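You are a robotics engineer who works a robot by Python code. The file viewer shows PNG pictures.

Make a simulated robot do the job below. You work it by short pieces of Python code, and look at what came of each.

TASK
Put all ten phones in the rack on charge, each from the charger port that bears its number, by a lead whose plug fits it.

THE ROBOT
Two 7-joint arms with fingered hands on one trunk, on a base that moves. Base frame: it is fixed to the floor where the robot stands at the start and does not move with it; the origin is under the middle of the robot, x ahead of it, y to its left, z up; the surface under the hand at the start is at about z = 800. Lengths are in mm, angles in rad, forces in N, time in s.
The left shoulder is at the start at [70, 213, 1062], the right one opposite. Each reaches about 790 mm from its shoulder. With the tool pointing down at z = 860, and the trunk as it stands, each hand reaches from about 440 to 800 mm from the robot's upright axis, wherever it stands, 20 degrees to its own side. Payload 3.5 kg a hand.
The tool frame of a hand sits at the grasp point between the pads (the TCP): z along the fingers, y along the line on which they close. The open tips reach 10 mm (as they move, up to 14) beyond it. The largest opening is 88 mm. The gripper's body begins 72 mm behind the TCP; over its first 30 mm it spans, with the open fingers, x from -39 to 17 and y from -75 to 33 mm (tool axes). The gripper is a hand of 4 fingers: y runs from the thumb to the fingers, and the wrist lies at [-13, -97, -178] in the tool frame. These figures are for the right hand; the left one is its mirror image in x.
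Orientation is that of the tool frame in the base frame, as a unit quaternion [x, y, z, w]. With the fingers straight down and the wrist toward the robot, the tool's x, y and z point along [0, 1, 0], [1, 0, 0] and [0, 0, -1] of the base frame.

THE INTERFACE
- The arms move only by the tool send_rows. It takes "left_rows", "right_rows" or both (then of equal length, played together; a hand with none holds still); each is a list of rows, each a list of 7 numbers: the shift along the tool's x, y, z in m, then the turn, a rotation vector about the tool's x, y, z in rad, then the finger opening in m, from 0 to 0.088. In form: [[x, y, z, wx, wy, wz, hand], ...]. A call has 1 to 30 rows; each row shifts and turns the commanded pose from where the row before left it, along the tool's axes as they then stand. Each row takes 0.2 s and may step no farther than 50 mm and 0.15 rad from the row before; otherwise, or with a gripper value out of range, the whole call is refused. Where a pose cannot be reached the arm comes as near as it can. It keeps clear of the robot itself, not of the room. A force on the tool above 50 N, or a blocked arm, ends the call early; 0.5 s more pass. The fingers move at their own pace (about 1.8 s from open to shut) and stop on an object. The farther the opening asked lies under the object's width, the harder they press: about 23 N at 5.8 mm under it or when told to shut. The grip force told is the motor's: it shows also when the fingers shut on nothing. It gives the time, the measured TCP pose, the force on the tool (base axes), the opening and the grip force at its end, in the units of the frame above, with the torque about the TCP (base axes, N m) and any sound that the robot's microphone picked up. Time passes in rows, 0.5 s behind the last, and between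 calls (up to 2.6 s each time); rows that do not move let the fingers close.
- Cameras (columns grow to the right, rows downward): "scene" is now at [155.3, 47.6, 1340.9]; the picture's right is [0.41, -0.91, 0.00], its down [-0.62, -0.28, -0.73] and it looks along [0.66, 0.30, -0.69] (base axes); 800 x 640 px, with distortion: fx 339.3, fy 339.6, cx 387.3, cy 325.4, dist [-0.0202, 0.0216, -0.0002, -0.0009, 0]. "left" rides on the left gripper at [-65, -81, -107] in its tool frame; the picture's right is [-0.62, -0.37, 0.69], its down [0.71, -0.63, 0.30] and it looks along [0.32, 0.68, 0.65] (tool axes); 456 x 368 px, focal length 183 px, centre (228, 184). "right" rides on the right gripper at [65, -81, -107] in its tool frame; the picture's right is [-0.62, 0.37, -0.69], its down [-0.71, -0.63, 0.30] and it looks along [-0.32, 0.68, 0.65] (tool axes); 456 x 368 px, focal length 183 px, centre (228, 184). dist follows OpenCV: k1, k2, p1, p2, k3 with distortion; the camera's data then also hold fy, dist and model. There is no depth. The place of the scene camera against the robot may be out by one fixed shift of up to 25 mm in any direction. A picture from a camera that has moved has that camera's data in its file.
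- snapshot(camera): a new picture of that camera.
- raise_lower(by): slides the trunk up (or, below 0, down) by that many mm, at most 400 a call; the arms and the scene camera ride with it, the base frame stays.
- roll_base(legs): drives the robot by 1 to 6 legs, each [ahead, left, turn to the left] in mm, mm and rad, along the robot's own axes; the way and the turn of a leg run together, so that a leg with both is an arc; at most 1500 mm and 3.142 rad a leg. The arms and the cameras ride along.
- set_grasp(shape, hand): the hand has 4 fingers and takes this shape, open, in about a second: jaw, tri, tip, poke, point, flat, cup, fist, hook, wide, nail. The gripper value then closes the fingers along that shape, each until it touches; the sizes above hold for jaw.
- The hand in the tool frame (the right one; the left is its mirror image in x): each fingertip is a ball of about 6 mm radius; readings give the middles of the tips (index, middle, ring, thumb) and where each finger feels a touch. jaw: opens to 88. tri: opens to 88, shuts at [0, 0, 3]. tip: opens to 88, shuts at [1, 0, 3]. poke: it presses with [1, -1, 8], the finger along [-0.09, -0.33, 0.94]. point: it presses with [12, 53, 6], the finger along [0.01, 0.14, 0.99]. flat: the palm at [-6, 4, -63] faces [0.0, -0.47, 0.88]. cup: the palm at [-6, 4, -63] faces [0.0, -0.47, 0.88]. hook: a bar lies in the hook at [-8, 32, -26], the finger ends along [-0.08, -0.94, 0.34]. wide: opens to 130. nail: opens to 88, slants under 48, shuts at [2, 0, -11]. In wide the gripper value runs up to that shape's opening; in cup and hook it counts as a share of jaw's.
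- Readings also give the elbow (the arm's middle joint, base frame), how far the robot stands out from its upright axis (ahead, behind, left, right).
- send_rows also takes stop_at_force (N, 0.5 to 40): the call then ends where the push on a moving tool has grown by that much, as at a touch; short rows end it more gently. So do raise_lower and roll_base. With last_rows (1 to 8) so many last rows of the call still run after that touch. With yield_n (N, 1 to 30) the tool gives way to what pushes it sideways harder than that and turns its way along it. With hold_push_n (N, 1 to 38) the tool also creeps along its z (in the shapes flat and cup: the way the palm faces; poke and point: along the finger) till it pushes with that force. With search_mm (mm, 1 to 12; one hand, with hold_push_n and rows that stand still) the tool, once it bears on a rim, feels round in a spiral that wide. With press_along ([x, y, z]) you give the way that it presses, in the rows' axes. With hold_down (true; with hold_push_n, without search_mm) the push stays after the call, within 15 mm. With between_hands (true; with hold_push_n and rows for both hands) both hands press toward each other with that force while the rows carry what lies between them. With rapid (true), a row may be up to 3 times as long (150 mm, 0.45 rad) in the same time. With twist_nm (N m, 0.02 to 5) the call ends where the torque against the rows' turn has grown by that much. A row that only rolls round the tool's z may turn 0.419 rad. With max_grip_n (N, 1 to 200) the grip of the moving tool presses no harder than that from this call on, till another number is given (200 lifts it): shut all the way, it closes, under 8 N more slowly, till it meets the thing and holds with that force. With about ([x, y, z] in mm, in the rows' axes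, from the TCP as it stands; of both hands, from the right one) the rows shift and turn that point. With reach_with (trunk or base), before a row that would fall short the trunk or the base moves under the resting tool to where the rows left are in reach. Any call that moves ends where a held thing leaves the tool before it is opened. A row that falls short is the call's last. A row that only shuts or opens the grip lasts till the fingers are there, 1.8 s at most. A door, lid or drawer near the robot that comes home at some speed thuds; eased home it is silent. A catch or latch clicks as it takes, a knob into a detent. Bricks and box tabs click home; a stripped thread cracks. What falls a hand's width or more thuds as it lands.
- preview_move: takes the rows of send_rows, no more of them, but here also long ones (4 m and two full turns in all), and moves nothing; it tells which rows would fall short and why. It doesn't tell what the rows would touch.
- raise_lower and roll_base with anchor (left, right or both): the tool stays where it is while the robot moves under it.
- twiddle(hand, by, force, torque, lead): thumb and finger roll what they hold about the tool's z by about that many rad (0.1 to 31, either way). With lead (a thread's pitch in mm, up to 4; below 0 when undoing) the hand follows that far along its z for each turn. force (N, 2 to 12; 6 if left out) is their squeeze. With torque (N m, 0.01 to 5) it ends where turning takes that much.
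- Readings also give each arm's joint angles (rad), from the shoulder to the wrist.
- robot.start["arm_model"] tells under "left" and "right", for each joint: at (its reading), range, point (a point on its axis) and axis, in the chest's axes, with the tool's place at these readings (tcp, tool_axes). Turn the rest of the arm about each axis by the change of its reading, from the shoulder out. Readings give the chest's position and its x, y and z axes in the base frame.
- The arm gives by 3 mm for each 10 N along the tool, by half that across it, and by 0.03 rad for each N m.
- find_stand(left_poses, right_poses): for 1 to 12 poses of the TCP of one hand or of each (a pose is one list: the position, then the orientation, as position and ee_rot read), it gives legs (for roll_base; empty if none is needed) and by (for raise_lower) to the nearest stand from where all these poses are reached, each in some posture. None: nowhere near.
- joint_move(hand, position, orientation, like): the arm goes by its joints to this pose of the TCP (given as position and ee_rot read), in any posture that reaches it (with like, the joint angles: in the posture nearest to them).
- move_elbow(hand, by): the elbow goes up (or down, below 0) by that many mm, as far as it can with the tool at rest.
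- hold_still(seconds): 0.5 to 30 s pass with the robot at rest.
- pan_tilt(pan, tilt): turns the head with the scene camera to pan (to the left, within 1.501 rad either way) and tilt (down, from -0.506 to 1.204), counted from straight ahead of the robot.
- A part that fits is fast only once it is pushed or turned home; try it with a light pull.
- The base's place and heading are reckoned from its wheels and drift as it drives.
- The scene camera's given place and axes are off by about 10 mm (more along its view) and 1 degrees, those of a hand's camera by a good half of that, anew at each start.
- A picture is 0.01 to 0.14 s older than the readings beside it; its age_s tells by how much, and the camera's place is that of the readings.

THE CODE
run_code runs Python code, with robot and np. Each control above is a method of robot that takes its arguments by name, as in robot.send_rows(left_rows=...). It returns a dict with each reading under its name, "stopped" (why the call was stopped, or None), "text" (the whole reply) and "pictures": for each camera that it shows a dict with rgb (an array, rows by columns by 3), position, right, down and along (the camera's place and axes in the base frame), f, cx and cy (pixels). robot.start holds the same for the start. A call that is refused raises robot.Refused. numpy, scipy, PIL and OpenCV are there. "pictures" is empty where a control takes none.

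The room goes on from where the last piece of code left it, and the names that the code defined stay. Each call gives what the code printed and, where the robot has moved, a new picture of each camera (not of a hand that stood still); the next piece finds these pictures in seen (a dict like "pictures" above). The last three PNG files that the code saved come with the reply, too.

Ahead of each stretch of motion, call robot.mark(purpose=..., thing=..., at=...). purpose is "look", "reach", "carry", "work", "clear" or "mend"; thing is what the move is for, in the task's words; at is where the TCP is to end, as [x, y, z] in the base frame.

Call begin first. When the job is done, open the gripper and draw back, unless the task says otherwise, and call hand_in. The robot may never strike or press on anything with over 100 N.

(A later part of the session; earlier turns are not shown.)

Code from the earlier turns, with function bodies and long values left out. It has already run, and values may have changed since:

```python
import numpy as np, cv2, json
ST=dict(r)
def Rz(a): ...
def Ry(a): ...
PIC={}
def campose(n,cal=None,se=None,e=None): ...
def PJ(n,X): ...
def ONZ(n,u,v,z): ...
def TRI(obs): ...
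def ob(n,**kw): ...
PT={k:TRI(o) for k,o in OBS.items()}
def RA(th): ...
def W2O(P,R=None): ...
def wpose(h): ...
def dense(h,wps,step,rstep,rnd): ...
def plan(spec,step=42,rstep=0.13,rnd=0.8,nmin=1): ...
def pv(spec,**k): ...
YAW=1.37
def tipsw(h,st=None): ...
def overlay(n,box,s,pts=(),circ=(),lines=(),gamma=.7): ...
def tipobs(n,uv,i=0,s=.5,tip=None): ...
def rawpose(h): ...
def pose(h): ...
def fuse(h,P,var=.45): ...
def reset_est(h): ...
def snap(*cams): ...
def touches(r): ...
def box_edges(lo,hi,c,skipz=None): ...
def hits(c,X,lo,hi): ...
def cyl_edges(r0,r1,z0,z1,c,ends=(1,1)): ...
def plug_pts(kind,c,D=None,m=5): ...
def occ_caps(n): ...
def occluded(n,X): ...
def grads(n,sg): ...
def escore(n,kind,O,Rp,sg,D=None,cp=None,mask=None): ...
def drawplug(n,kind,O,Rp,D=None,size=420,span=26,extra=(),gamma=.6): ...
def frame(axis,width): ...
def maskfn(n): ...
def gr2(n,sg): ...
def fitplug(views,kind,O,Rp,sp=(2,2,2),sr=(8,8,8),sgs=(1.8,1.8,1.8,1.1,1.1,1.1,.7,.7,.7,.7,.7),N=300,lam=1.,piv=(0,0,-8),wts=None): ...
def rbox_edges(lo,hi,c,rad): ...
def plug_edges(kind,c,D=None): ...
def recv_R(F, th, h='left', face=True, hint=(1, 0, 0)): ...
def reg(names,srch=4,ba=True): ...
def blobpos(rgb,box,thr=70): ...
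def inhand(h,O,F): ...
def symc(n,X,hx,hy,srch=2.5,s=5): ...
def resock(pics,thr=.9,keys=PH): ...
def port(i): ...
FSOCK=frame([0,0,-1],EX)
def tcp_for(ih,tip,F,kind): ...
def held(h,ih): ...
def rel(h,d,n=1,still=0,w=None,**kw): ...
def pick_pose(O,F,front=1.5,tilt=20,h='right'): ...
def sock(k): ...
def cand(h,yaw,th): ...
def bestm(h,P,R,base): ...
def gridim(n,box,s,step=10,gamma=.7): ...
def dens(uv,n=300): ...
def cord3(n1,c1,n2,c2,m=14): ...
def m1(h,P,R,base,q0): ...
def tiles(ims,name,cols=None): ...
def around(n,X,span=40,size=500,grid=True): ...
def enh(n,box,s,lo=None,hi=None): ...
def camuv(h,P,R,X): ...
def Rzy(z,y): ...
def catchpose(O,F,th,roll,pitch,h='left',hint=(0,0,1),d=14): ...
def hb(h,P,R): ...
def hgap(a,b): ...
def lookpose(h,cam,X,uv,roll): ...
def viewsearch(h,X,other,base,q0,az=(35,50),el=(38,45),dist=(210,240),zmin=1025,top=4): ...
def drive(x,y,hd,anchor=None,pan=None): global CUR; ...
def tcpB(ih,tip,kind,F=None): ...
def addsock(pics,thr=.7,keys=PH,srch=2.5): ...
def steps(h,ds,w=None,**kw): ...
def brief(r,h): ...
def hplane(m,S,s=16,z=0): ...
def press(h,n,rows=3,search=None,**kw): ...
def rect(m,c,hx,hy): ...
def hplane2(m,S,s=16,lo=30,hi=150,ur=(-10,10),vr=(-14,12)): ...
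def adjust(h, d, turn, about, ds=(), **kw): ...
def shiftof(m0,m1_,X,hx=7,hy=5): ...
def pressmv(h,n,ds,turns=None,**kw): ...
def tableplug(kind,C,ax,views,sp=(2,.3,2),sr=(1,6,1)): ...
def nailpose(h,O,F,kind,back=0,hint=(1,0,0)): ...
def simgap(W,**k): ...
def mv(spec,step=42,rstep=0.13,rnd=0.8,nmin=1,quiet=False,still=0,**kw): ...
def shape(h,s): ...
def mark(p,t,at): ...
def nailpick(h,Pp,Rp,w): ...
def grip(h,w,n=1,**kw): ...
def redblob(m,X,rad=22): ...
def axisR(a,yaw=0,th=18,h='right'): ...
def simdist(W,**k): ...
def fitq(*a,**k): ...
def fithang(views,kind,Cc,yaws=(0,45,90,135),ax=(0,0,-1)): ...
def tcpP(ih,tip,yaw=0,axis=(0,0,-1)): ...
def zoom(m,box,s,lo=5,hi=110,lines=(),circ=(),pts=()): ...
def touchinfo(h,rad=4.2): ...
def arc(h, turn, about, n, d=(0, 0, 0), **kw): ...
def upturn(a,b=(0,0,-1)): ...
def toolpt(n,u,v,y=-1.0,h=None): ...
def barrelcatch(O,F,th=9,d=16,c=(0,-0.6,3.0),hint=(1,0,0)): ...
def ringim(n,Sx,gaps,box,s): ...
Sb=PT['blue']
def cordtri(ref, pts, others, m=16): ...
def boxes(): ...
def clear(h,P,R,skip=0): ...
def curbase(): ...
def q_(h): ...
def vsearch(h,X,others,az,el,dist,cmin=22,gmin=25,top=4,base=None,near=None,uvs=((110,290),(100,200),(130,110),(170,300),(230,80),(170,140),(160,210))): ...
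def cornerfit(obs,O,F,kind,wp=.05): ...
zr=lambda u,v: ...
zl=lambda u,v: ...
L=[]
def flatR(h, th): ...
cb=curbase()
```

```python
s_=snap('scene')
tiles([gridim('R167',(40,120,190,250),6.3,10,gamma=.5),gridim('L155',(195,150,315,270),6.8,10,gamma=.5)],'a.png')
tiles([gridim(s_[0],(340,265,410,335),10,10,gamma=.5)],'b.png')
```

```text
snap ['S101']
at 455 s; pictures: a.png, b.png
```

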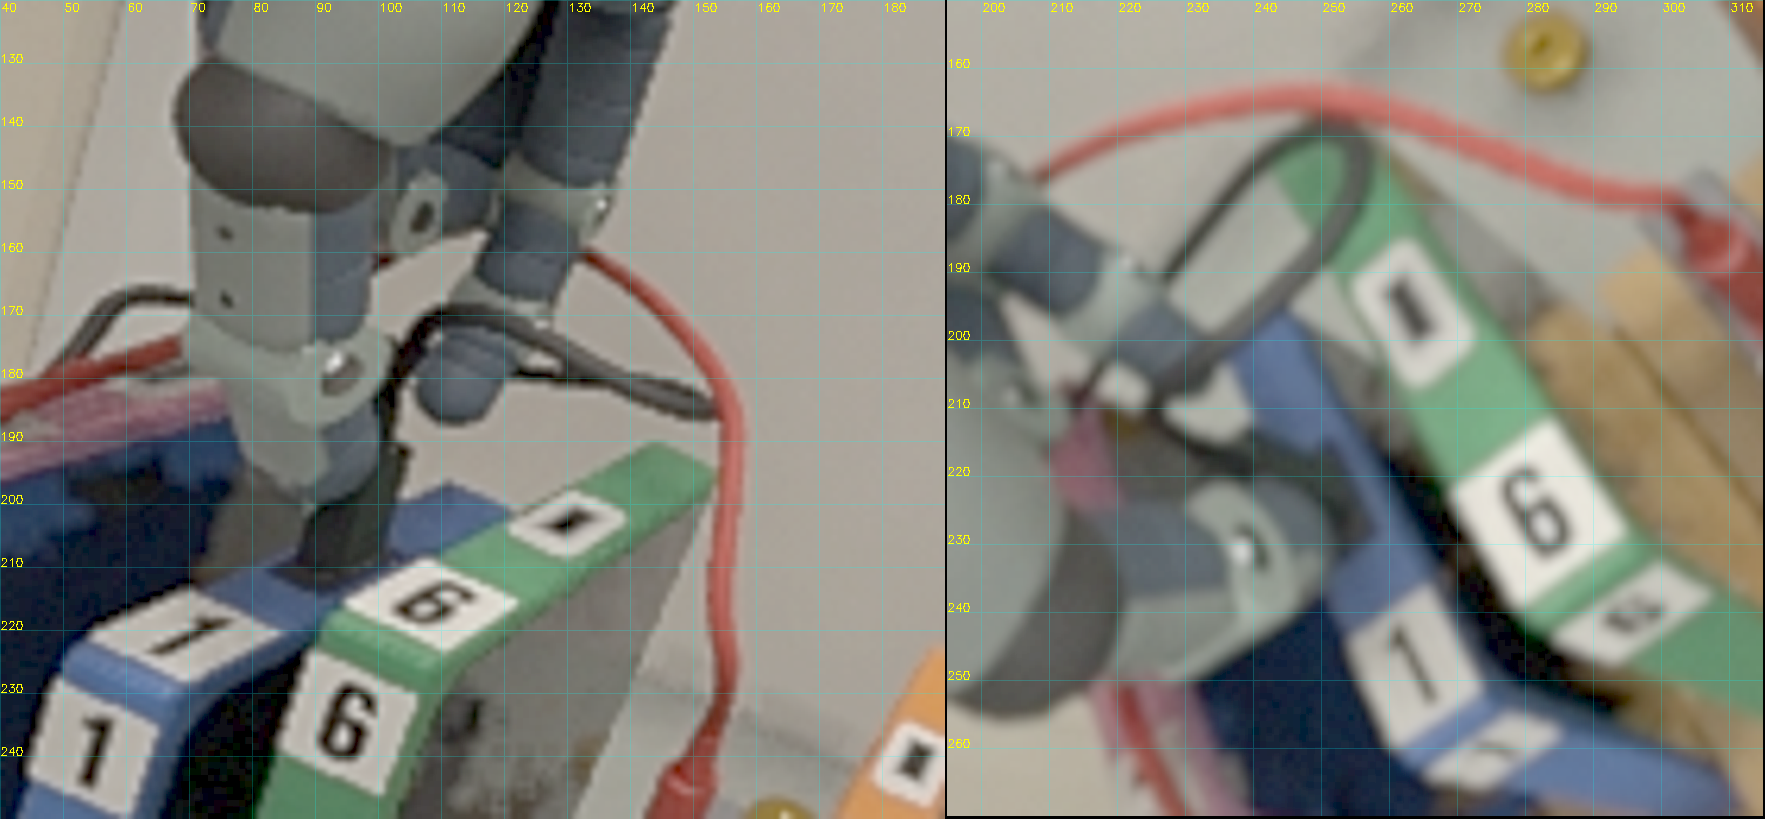

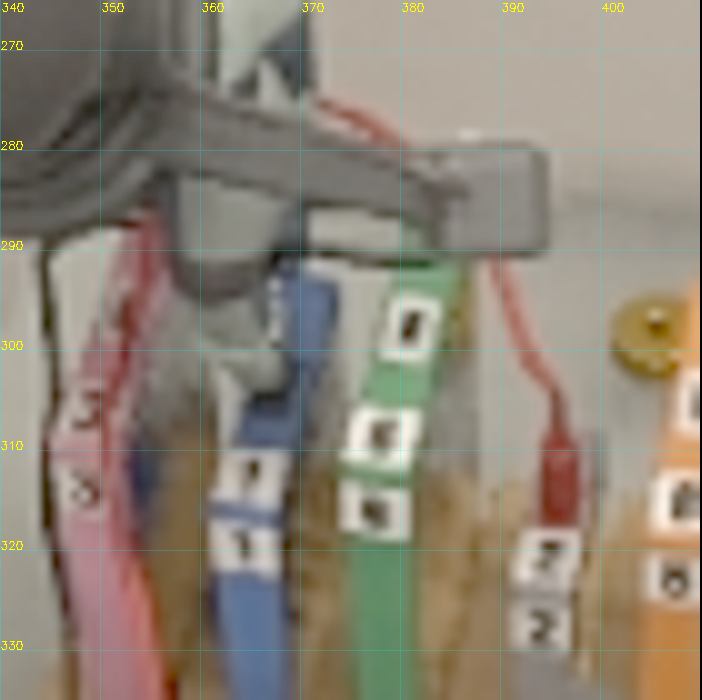

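```python
T=tipsw('left');P,R=wpose('left');print(P,T[[0,3]].mean(0))
tiles([gridim('R167',(84,172,120,216),18,5,gamma=.35),gridim('L155',(218,196,258,236),18,5,gamma=.35)],'a.png')
for n in ('R167','L155'): print(PJ(n,T[0]),PJ(n,T[3]),PJ(n,P+R@[-0.4,-0.5,3]))
```

```text
[684.34 555.77 975.99] [684.09 554.79 973.61]
[113.19 182.11] [ 90.61 192.65] [102.4  187.38]
[229.14 202.62] [243.26 229.76] [235.98 215.72]
at 455 s; pictures: a.png
```

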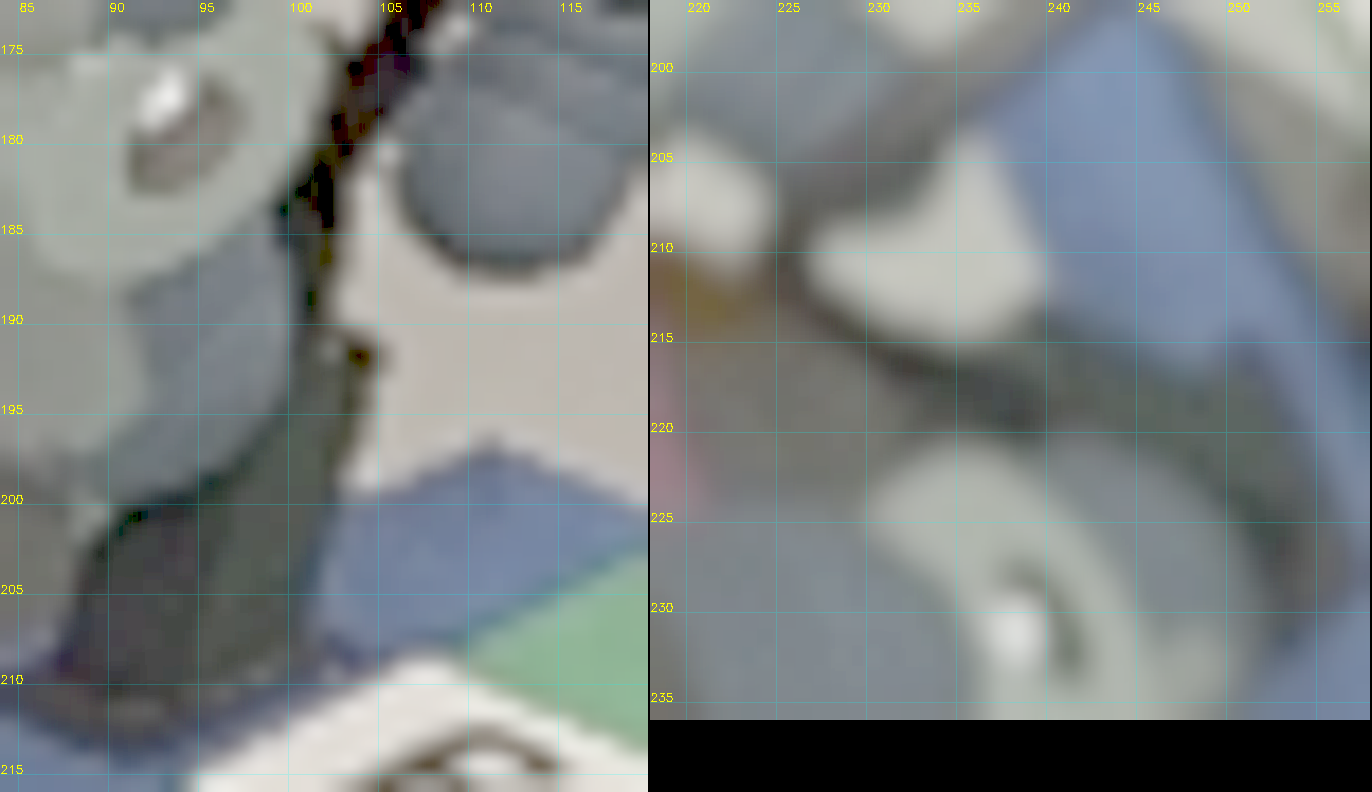

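```python
bb=TRI({'R167':(99.3,191.8),'L155':(238.2,218.6)});print(bb,ONZ('R167',99.3,191.8,968),ONZ('L155',238.2,218.6,968))
bb[2]=968
d=bb+[0,0,6.0]-(P+R@np.array([-0.5,-0.6,3]));print(d)
mark('work','black lead plug into phone 1',P+d+[0,0,-3])
r=steps('left',[d*0.85,(0,0,0)],w=18)
r=grip('left',3.5,2,max_grip_n=6)
ns=snap('right','left')
tiles([gridim(ns[0],(84,172,120,216),16,5,gamma=.35),gridim(ns[1],(218,196,258,236),16,5,gamma=.35)],'a.png')
```

```text
[684.43 556.79 967.42] [683.55 556.03 968.  ] [683.95 556.68 968.  ]
[0.48 1.87 0.96]
left [685.3 559.  977.2] F [-0.3, 0.3, -0.4] w 18.2 g 0.0 t 455.9  []
   moved [0.97 3.2  1.21]
left [685.3 559.  977.2] F [0.1, -0.3, 1.3] w 6.6 g 6.1 t 457.6  ['left_mean force: [0.08, -0.14, -0.1]', 'left_touch: [[-0.2, 2.4, 3.7], -, -, [-0.7, -2.9, 1.7]]']
   tips [[-1.6, 6.2, 3.3], [7.6, -2.9, -45.4], [20.9, -5.9, -51.1], [-0.3, -8.2, 2.1]]
snap ['R168', 'L156']
at 458 s; pictures: scene, left, a.png
```

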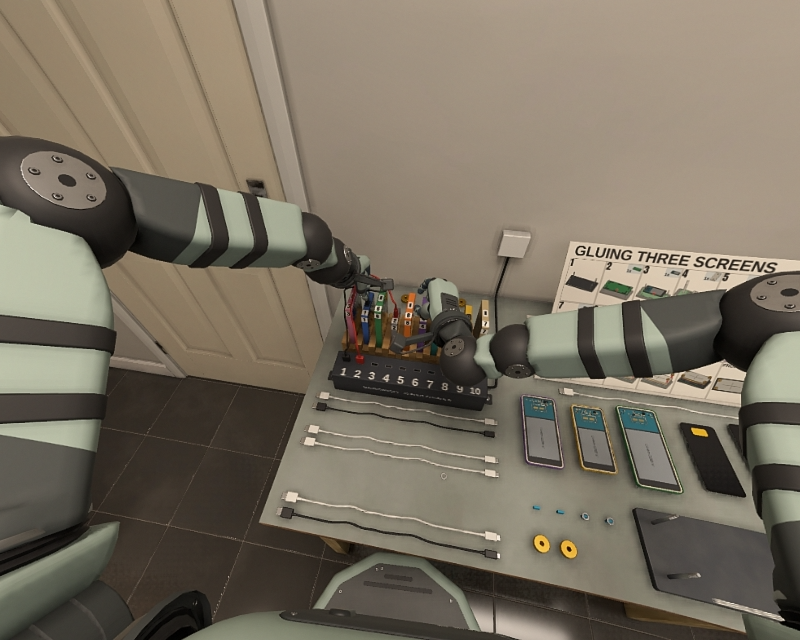

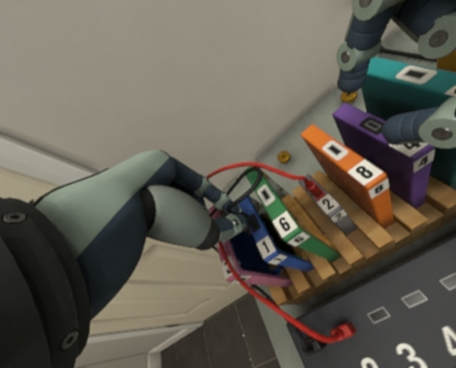

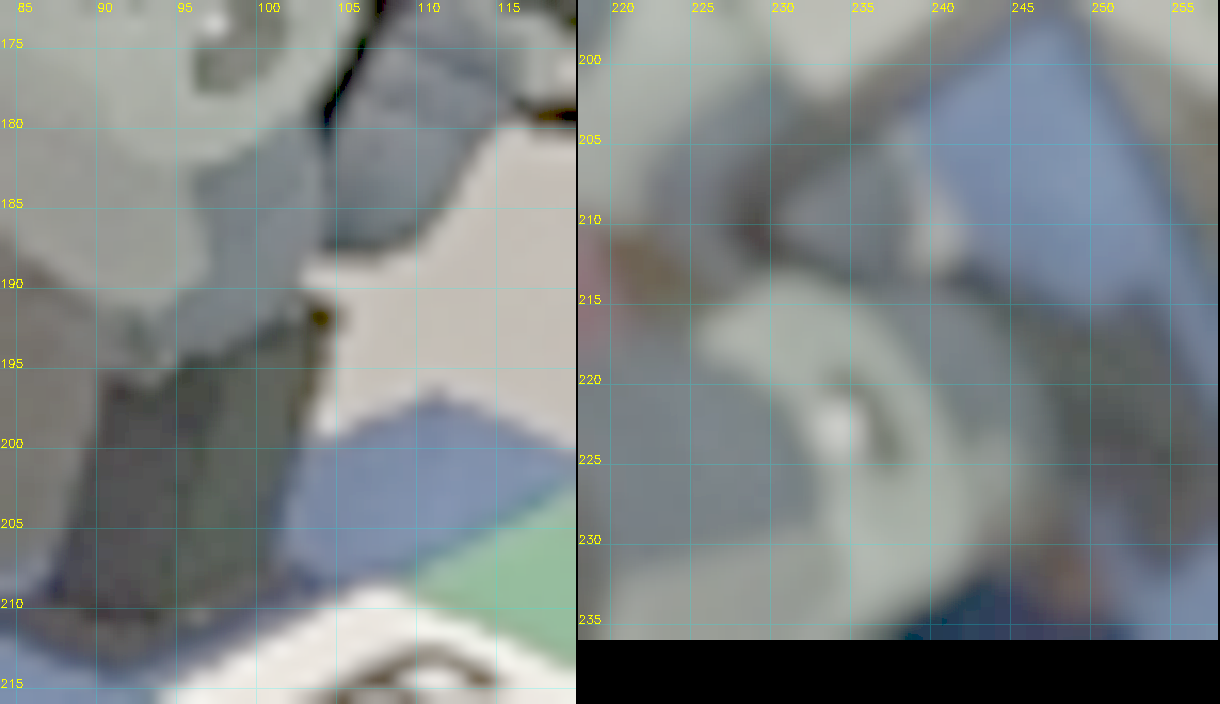

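```python
r=pressmv('left',14.5,[(-0.2,0,-1.5),(0,0,0),(0,0,0),(0,0,0),(0,0,0)],max_grip_n=3.5)
print(ST['left_fingertips'])
ns=snap('right','left')
tiles([gridim(ns[0],(84,172,120,216),16,5,gamma=.35),gridim(ns[1],(218,196,258,236),16,5,gamma=.35)],'a.png')
```

```text
left [687.2 557.1 973.9] F [-1.4, 1.0, 14.9] w 8.0 g 4.4 t 458.8  ['left_mean force: [-0.5, 0.35, 13.0]', 'left_touch: [[-1.1, 3.5, 5.3], -, -, [-0.2, -4.6, 4.2]]']
   moved [ 3.18 -1.39 -3.48]
[[-0.8, 5.6, 2.4], [6.9, -1.9, -46.8], [21.2, -3.7, -51.4], [-0.3, -8.2, 2.1]]
snap ['R169', 'L157']
at 459 s; pictures: scene, left, a.png
```

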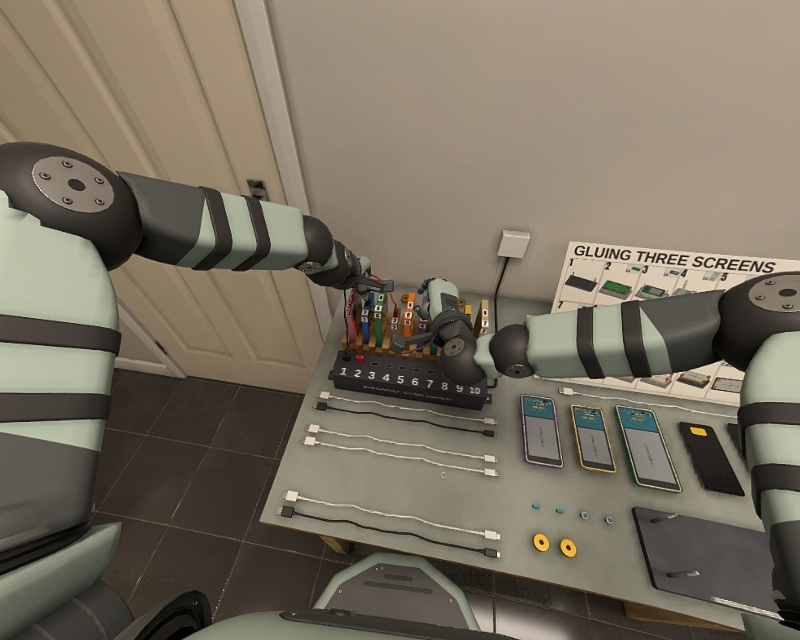

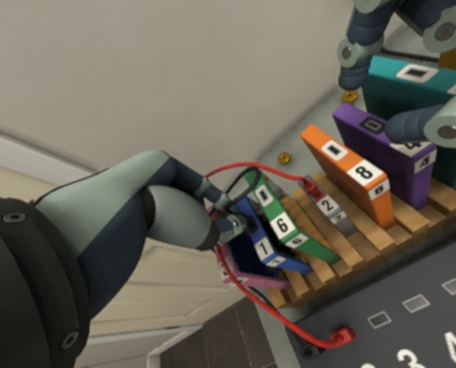

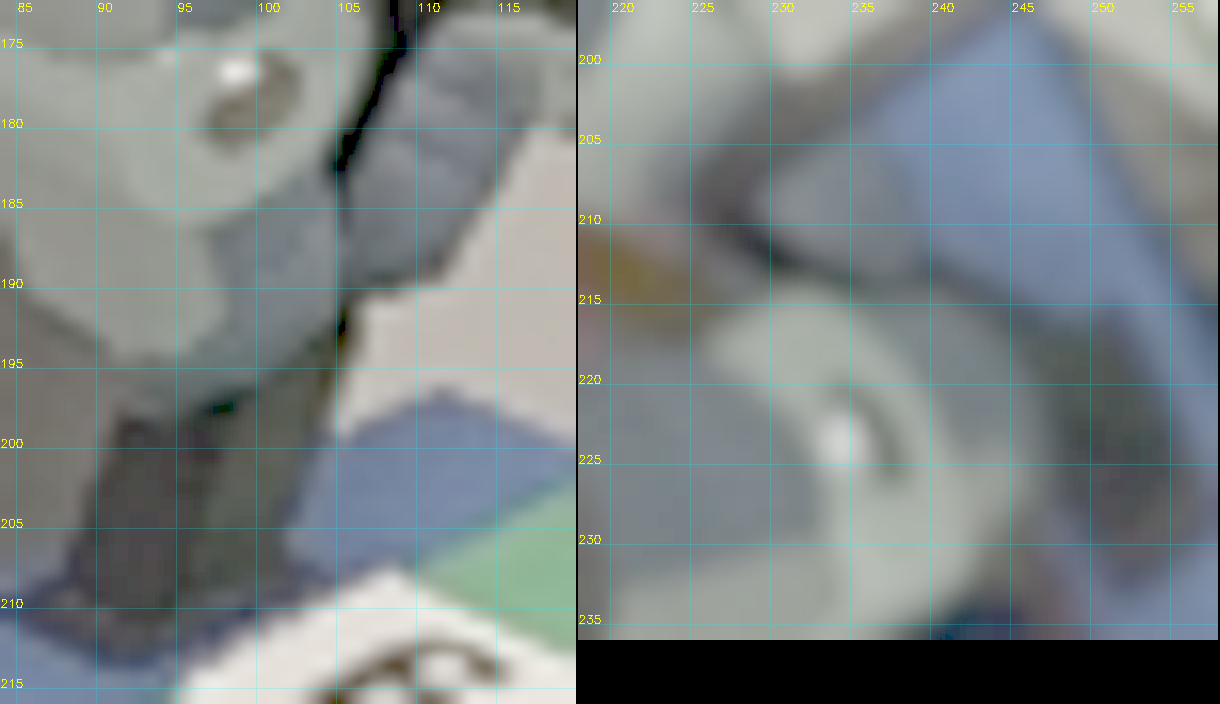

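```python
r=pressmv('left',19,[(-0.6,0.4,0),(-0.3,0,0),(0,0,0),(0,0,0),(0,0,0),(0,0,0),(0,0,0)],turns=[(0,0,0),(0,0,0),(0,0,5),(0,0,-5),(0,0,-5),(0,0,5),(0,0,0)])
print(ST['left_fingertips'])
ns=snap('right','left')
tiles([gridim(ns[0],(84,172,120,216),16,5,gamma=.35),gridim(ns[1],(218,196,258,236),16,5,gamma=.35)],'a.png')
```

```text
left [687.4 556.6 973.4] F [-0.9, 0.4, 19.3] w 8.5 g 3.5 t 460.5  ['left_touch: [[-0.9, 3.4, 5.1], -, -, [-0.5, -6.0, 4.4]]']
   moved [ 0.49 -0.44 -0.22]
[[-0.8, 5.6, 2.4], [6.9, -1.9, -46.8], [21.2, -3.7, -51.4], [0.3, -7.6, 0.4]]
snap ['R170', 'L158']
at 460 s; pictures: scene, a.png
```

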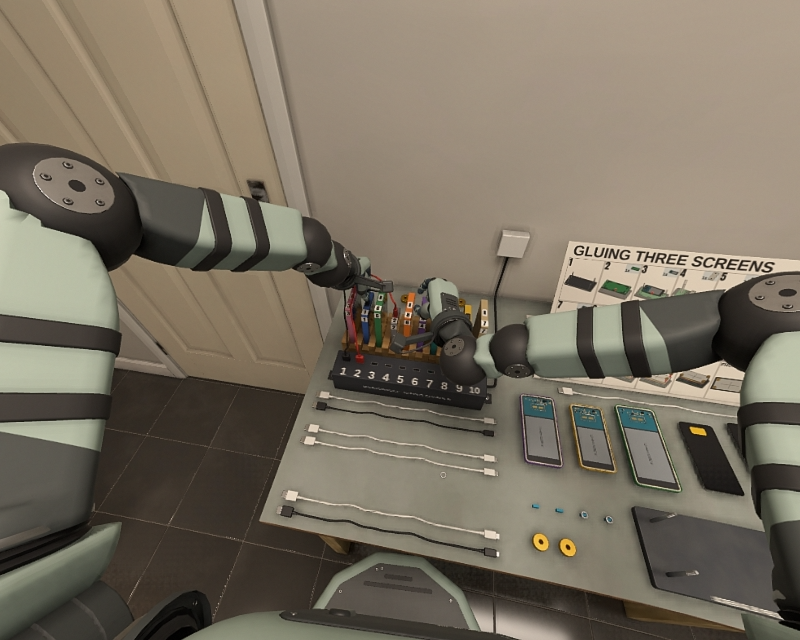

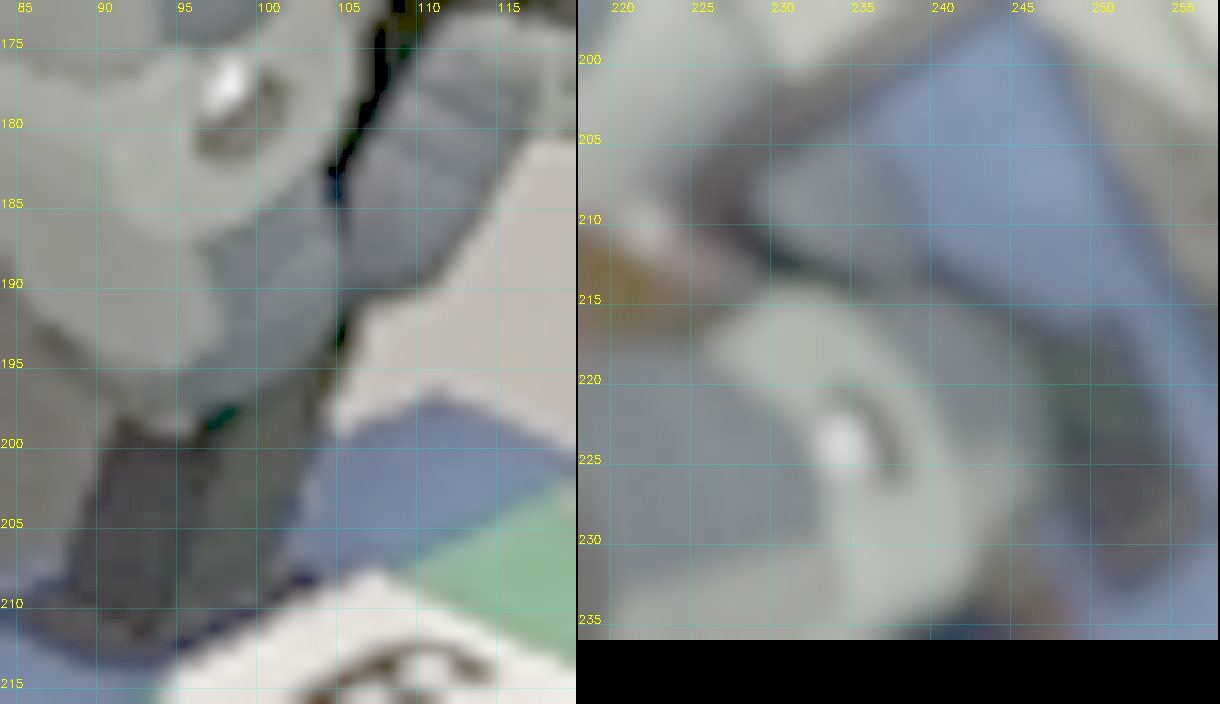

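```python
print([k for k in ST if not k.startswith(('left','right'))], ST.get('heard'))
rr=robot.snapshot(camera='scene');print([k for k in rr if not k.startswith(('left','right'))]);print(rr['text'][:600])
print([(n,PIC[n]['st'].get('t'),PIC[n]['st'].get('heard')) for n in ['R149','R150','R151','R161','R162','R163']])
```

```text
['stopped', 'text', 't', 'trunk travel left (down, up)', 'robot x, y, heading', 'stands out', 'chest position', 'chest axes', 'head pan, tilt', 'pictures', 'cut short', 'taken', 'stopped in row 6 (right hand)', 'stopped in row 3 (right hand)', 'stopped in row 8 (left hand)', 'the left tool went since the first touch', 'heard', 'stopped in row 14 (left hand)', 'stopped in row 4 (right hand)', 'stopped in row 6 (left hand)', 'stopped in row 8 (right hand)'] snap
['stopped', 'text', 'taken', 'pictures']
taken
[('R149', 417.8, 'snap'), ('R150', 419.0, 'snap'), ('R151', 420.4, 'snap'), ('R161', 443.7, 'snap'), ('R162', 444.7, 'snap'), ('R163', 445.7, 'snap')]
at 460 s; pictures: none, as the robot has not moved
```

```python
r=steps('left',[(0,0,5),(0,0,5),(0,0,2),(0,0,0)],w=3.5)
r=grip('left',0,2,max_grip_n=7)
n0=snap('right')
r=steps('left',[(0,0,1.5),(0,0,1.5),(0,0,1.0),(0,0,0),(0,0,0),(0,0,0)],stop_at_force=4)
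ns=snap('right')
tiles([gridim(n,(60,172,130,236),12,5,gamma=.4) for n in (n0[0],ns[0])],'a.png')
```

```text
left [683.7 558.2 975.7] F [1.6, 0.4, 2.7] w 5.6 g 3.9 t 461.4  ['left_touch: [[-1.1, 3.7, 5.1], -, -, [-1.6, -2.2, 3.0]]']
   moved [-3.25  1.86  2.45]
left [683.7 558.2 975.7] F [1.0, 0.2, 2.3] w 5.0 g 7.2 t 462.1  ['left_mean force: [1.34, -0.53, 2.82]', 'left_touch: [[-1.6, 3.5, 4.1], -, -, [-1.4, -3.6, 3.5]]']
   tips [[-1.4, 6.5, 2.9], [7.3, -1.8, -47.8], [21.0, -2.5, -55.1], [0.0, -6.7, 2.5]]
snap ['R171']
left [685.3 558.5 977.8] F [-0.7, 0.0, -0.3] w 5.4 g 3.3 t 463.8  ['left_mean force: [0.09, 0.11, 0.0]', 'left_touch: [[-1.5, 2.6, 3.0], -, -, [-0.5, -3.3, 3.1]]']
   moved [1.6  0.29 2.1 ]
snap ['R172']
at 464 s; pictures: scene, left, a.png
```

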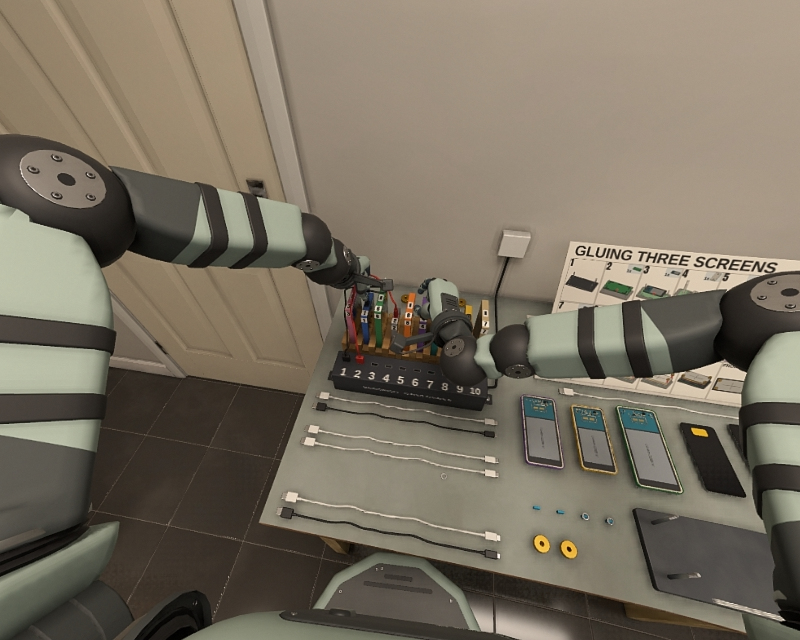

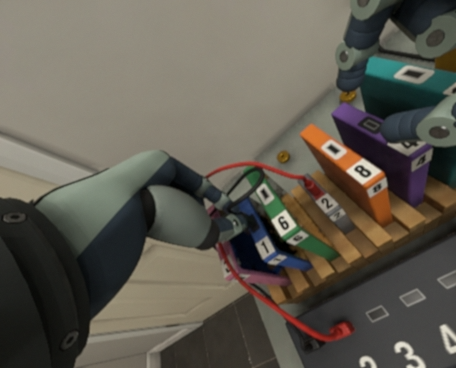

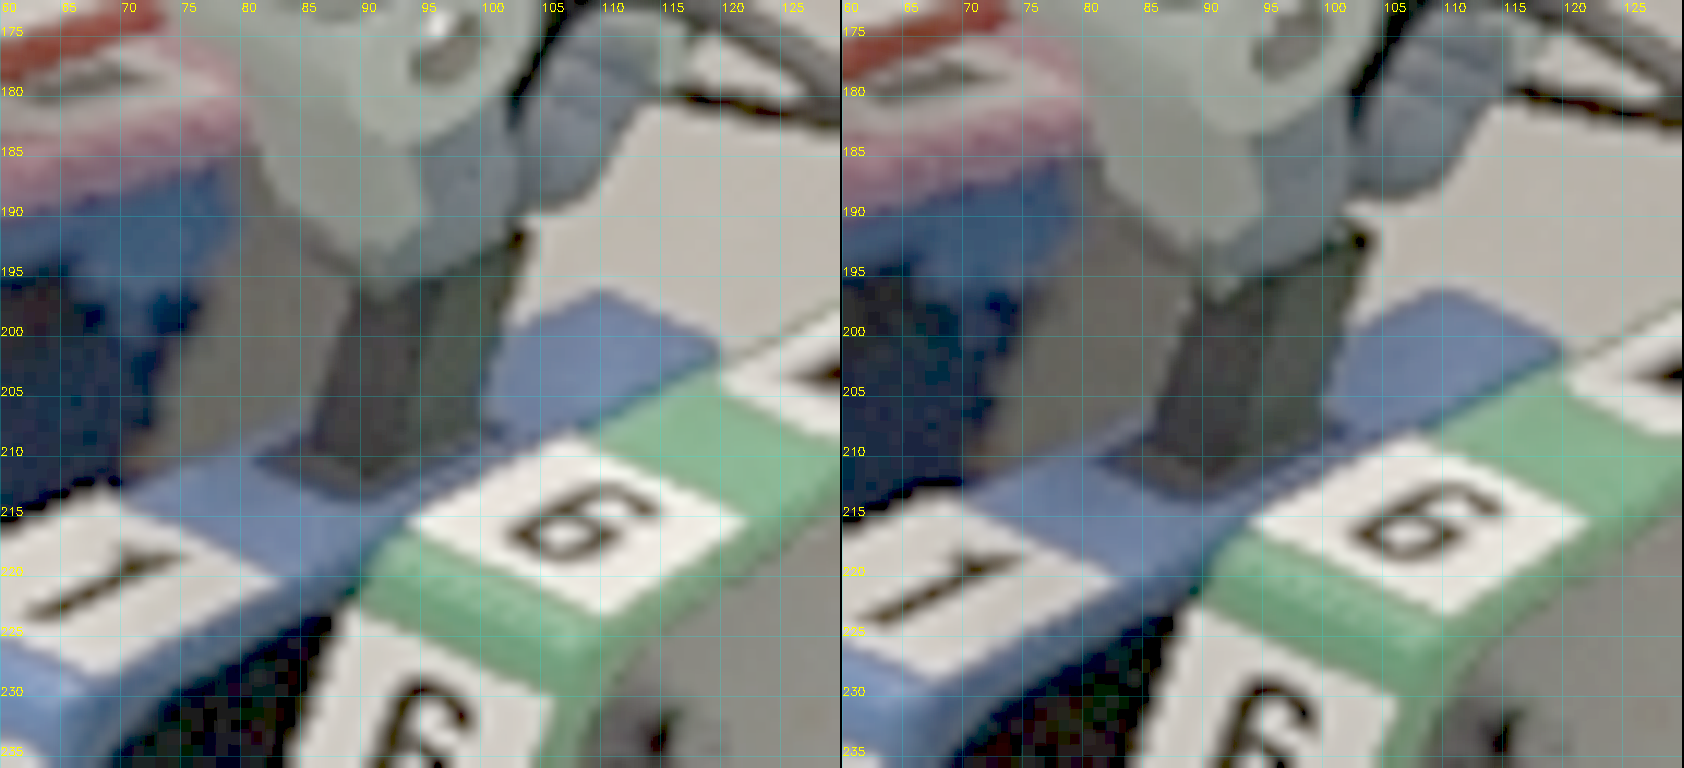

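```python
r=steps('left',[(0,0,0),(0,0,1.5),(0,0,1.5),(0,0,1.5),(0,0,0),(0,0,0),(0,0,0)],stop_at_force=4,max_grip_n=7.5)
ns2=snap('right')
tiles([gridim(n,(60,172,130,236),12,5,gamma=.4) for n in (ns[0],ns2[0])],'a.png')
```

```text
left [684.2 557.1 981.5] F [0.3, -0.2, -1.8] w 2.8 g 8.0 t 465.7  ['left_mean force: [-0.11, 0.07, -1.68]', 'left_touch: [[-1.4, 0.9, 3.3], -, -, [-0.5, -3.2, 2.9]]']
   moved [-1.11 -1.39  3.7 ]
snap ['R173']
at 466 s; pictures: scene, left, a.png
```

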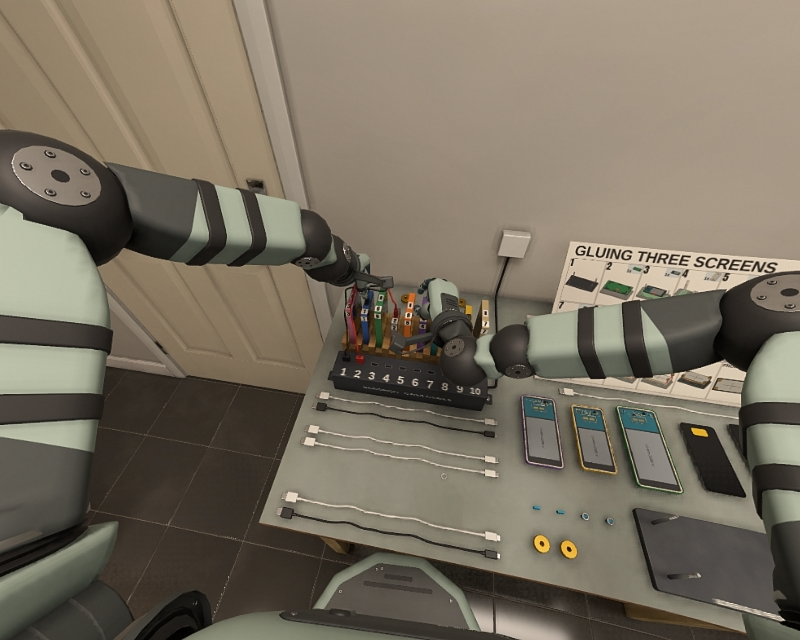

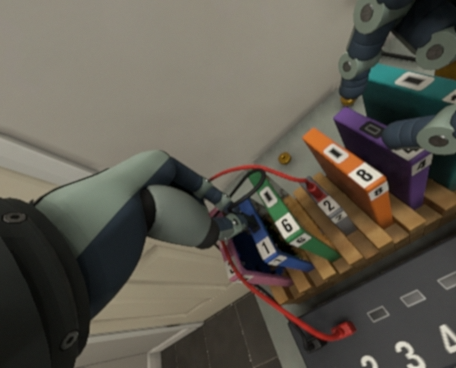

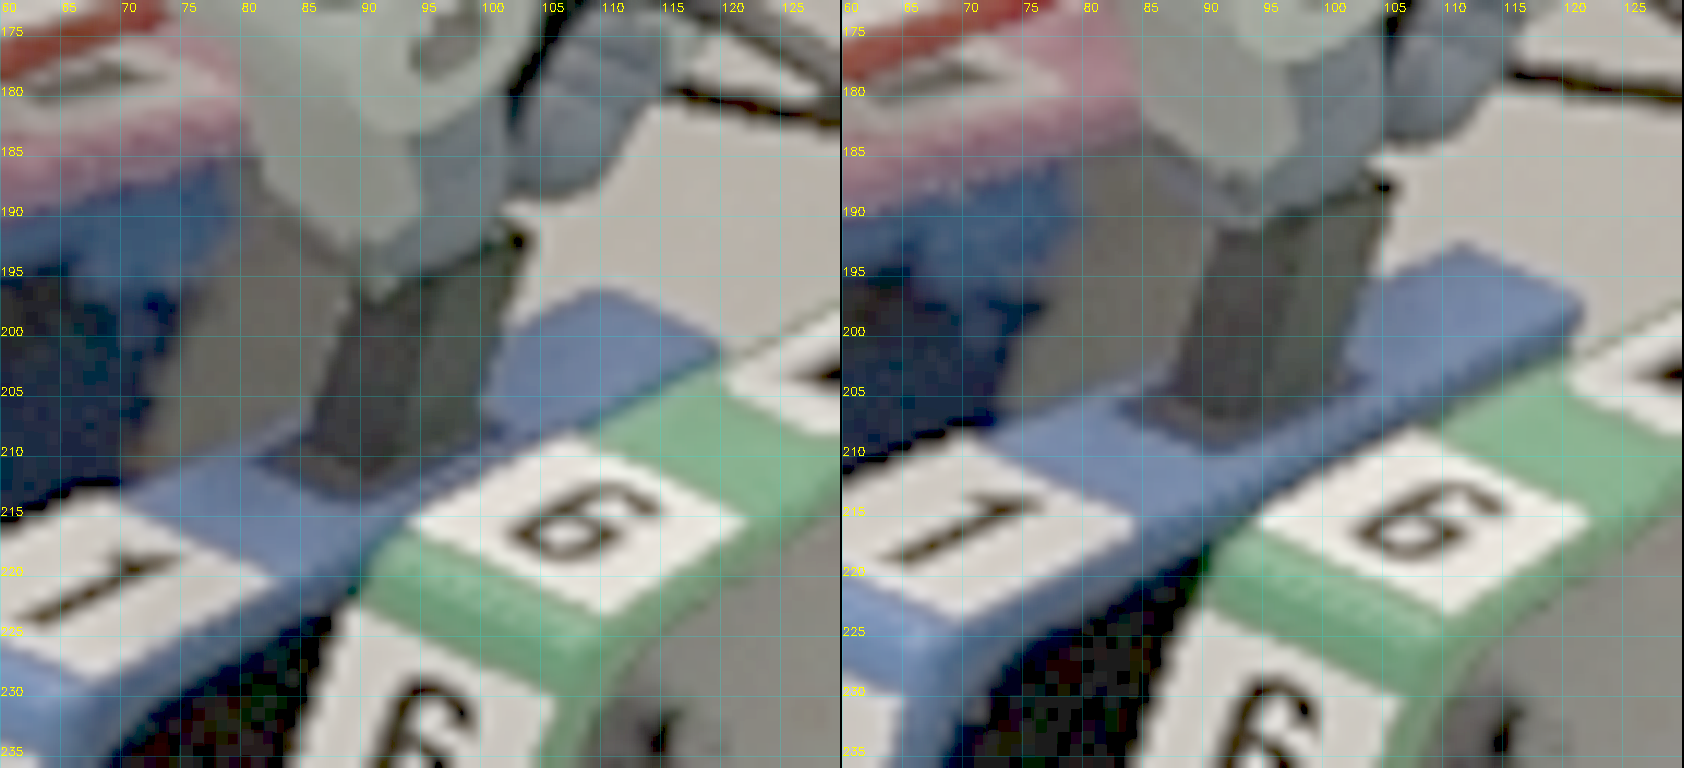

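```python
mark('clear','black lead plug in phone 1',[640,600,1070])
r=steps('left',[(0,0.5,-2.5),(0,0.3,-2.8),(0,0,0)])
r=grip('left',16,1)
P,R=wpose('left')
r=mv({'left':[(P+[0,4,18],R,16,9),(P+[-3,14,55],R,20,20),(np.array([610,600,1080.]),R,24)]},step=30)
ns=snap('right','left','scene')
tiles([around(ns[0],PT['green']+[0,10,0],90,700,grid=False),around(ns[1],PT['green']+[0,10,0],90,700,grid=False)],'a.png')
```

```text
left [684.9 559.9 977. ] F [0.1, 0.2, -1.5] w 3.1 g 7.8 t 466.5  ['left_touch: [[-1.6, 2.1, 2.6], -, -, [-0.3, -3.4, 3.1]]']
   moved [ 0.71  2.8  -4.5 ]
left [684.9 559.9 977. ] F [0.1, -0.4, 0.5] w 17.7 g 0.1 t 467.8  ['left_mean force: [0.01, 0.05, -0.6]']
   tips [[-0.2, 14.7, 2.8], [8.5, -4.2, -40.8], [20.6, -5.8, -47.0], [0.0, -15.4, 3.3]]
left [ 609.9  599.3 1081.4] F [0.8, -0.4, -0.4] w 23.8 g 0.1 t 469.9  []
   err [-0.1 -1.1  2.2] [ 0. -0. -0.] q [2.5, 0.5, 0.6, 2.0, 0.6, 0.1, -0.2]
snap ['R174', 'L159', 'S102']
at 470 s; pictures: scene, left, a.png
```

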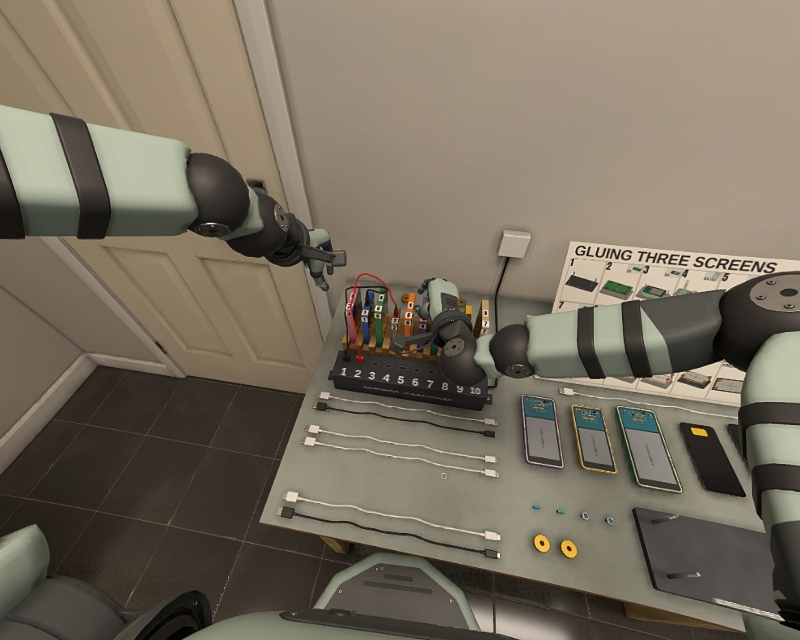

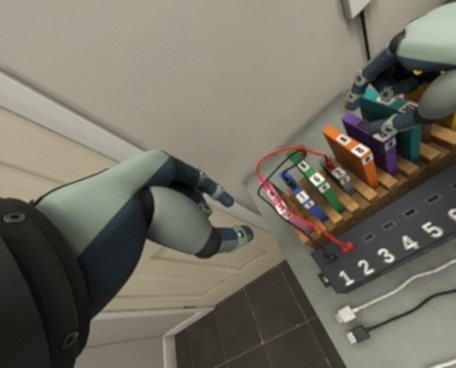

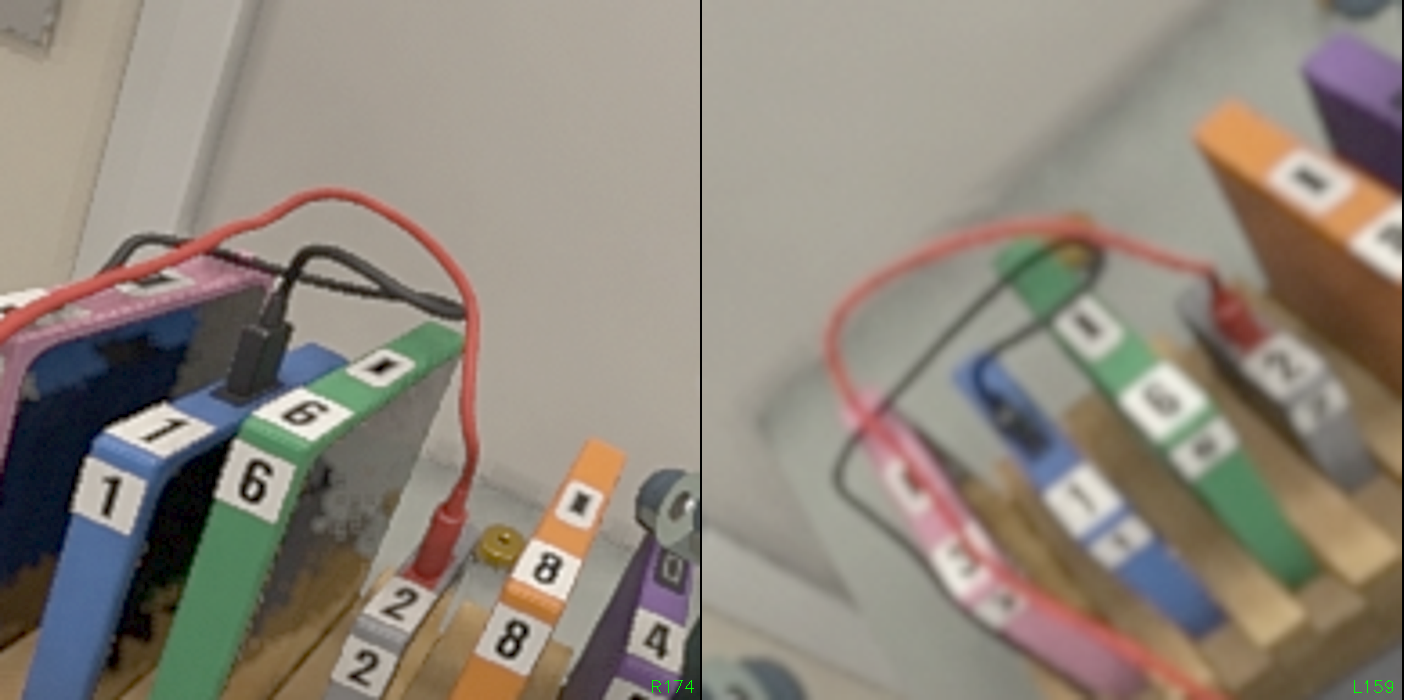

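```python
X=np.array([885,70,804.])
L=[]
for n in PIC:
    R,t=campose(n);v=(X-t)@R
    if v[2]<=50: continue
    uv=PJ(n,X);H,W_=PIC[n]['p']['rgb'].shape[:2]
    if 5<uv[0]<W_-5 and 5<uv[1]<H-5 and PIC[n]['cam']!='scene':
        im=PIC[n]['p']['rgb'].astype(int);u,v_=int(uv[0]),int(uv[1]);c=im[max(0,v_-8):v_+9,max(0,u-8):u+9]
        red=((c[...,0]>c[...,1]*1.6)&(c[...,0]>c[...,2]*1.6)&(c[...,0]>60)).sum()
        if red>2: L.append((n,int(red),int(v[2]),t.round().astype(int).tolist()))
print(L)
```

```text
[('L44', 33, 474, [600, 572, 1120]), ('R50', 20, 426, [451, 386, 1106]), ('L45', 29, 474, [600, 572, 1120]), ('R51', 27, 426, [451, 386, 1106]), ('L46', 34, 474, [600, 572, 1120]), ('R52', 33, 426, [451, 386, 1106]), ('R53', 33, 426, [451, 386, 1106]), ('L75', 4, 848, [391, 536, 1355]), ('L79', 18, 545, [384, 542, 1094]), ('R99', 20, 530, [586, 542, 1121]), ('R100', 28, 491, [601, 551, 1058]), ('R101', 12, 488, [600, 550, 1051]), ('R105', 34, 497, [607, 553, 1066]), ('R106', 22, 492, [607, 553, 1059]), ('R107', 11, 493, [602, 553, 1056]), ('R108', 5, 490, [601, 551, 1049]), ('R109', 26, 496, [603, 553, 1058]), ('R110', 22, 497, [603, 557, 1058]), ('R111', 26, 535, [606, 588, 1105]), ('R112', 30, 535, [613, 572, 1118]), ('R126', 13, 503, [596, 553, 1080]), ('L122', 11, 650, [512, 553, 1174]), ('L123', 12, 650, [512, 553, 1174]), ('L124', 11, 650, [512, 553, 1174]), ('R152', 20, 529, [576, 501, 1133]), ('R153', 3, 422, [531, 464, 1063]), ('R154', 3, 422, [531, 464, 1063]), ('R155', 4, 422, [531, 464, 1063]), ('R156', 4, 422, [531, 464, 1063]), ('R158', 4, 422, [531, 464, 1063]), ('R159', 3, 422, [531, 464, 1063]), ('R160', 4, 422, [531, 464, 1063]), ('R162', 3, 422, [531, 464, 1063]), ('R164', 3, 422, [531, 464, 1063]), ('R165', 4, 422, [531, 464, 1063]), ('R167', 3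, 422, [531, 464, 1063]), ('R168', 3, 422, [531, 464, 1063]), ('R171', 3, 422, [530, 464, 1063]), ('R174', 3, 422, [530, 464, 1063])]
at 470 s; pictures: none, as the robot has not moved
```

```python
tiles([around(n,X+[-30,-20,40],190,620) for n in ['R52','R105','L46','R152','R112','L79']],'a.png',cols=3)
tiles([overlay('S102',(460,200,800,480),4.2)],'b.png')
```

```text
at 470 s; pictures: a.png, b.png
```

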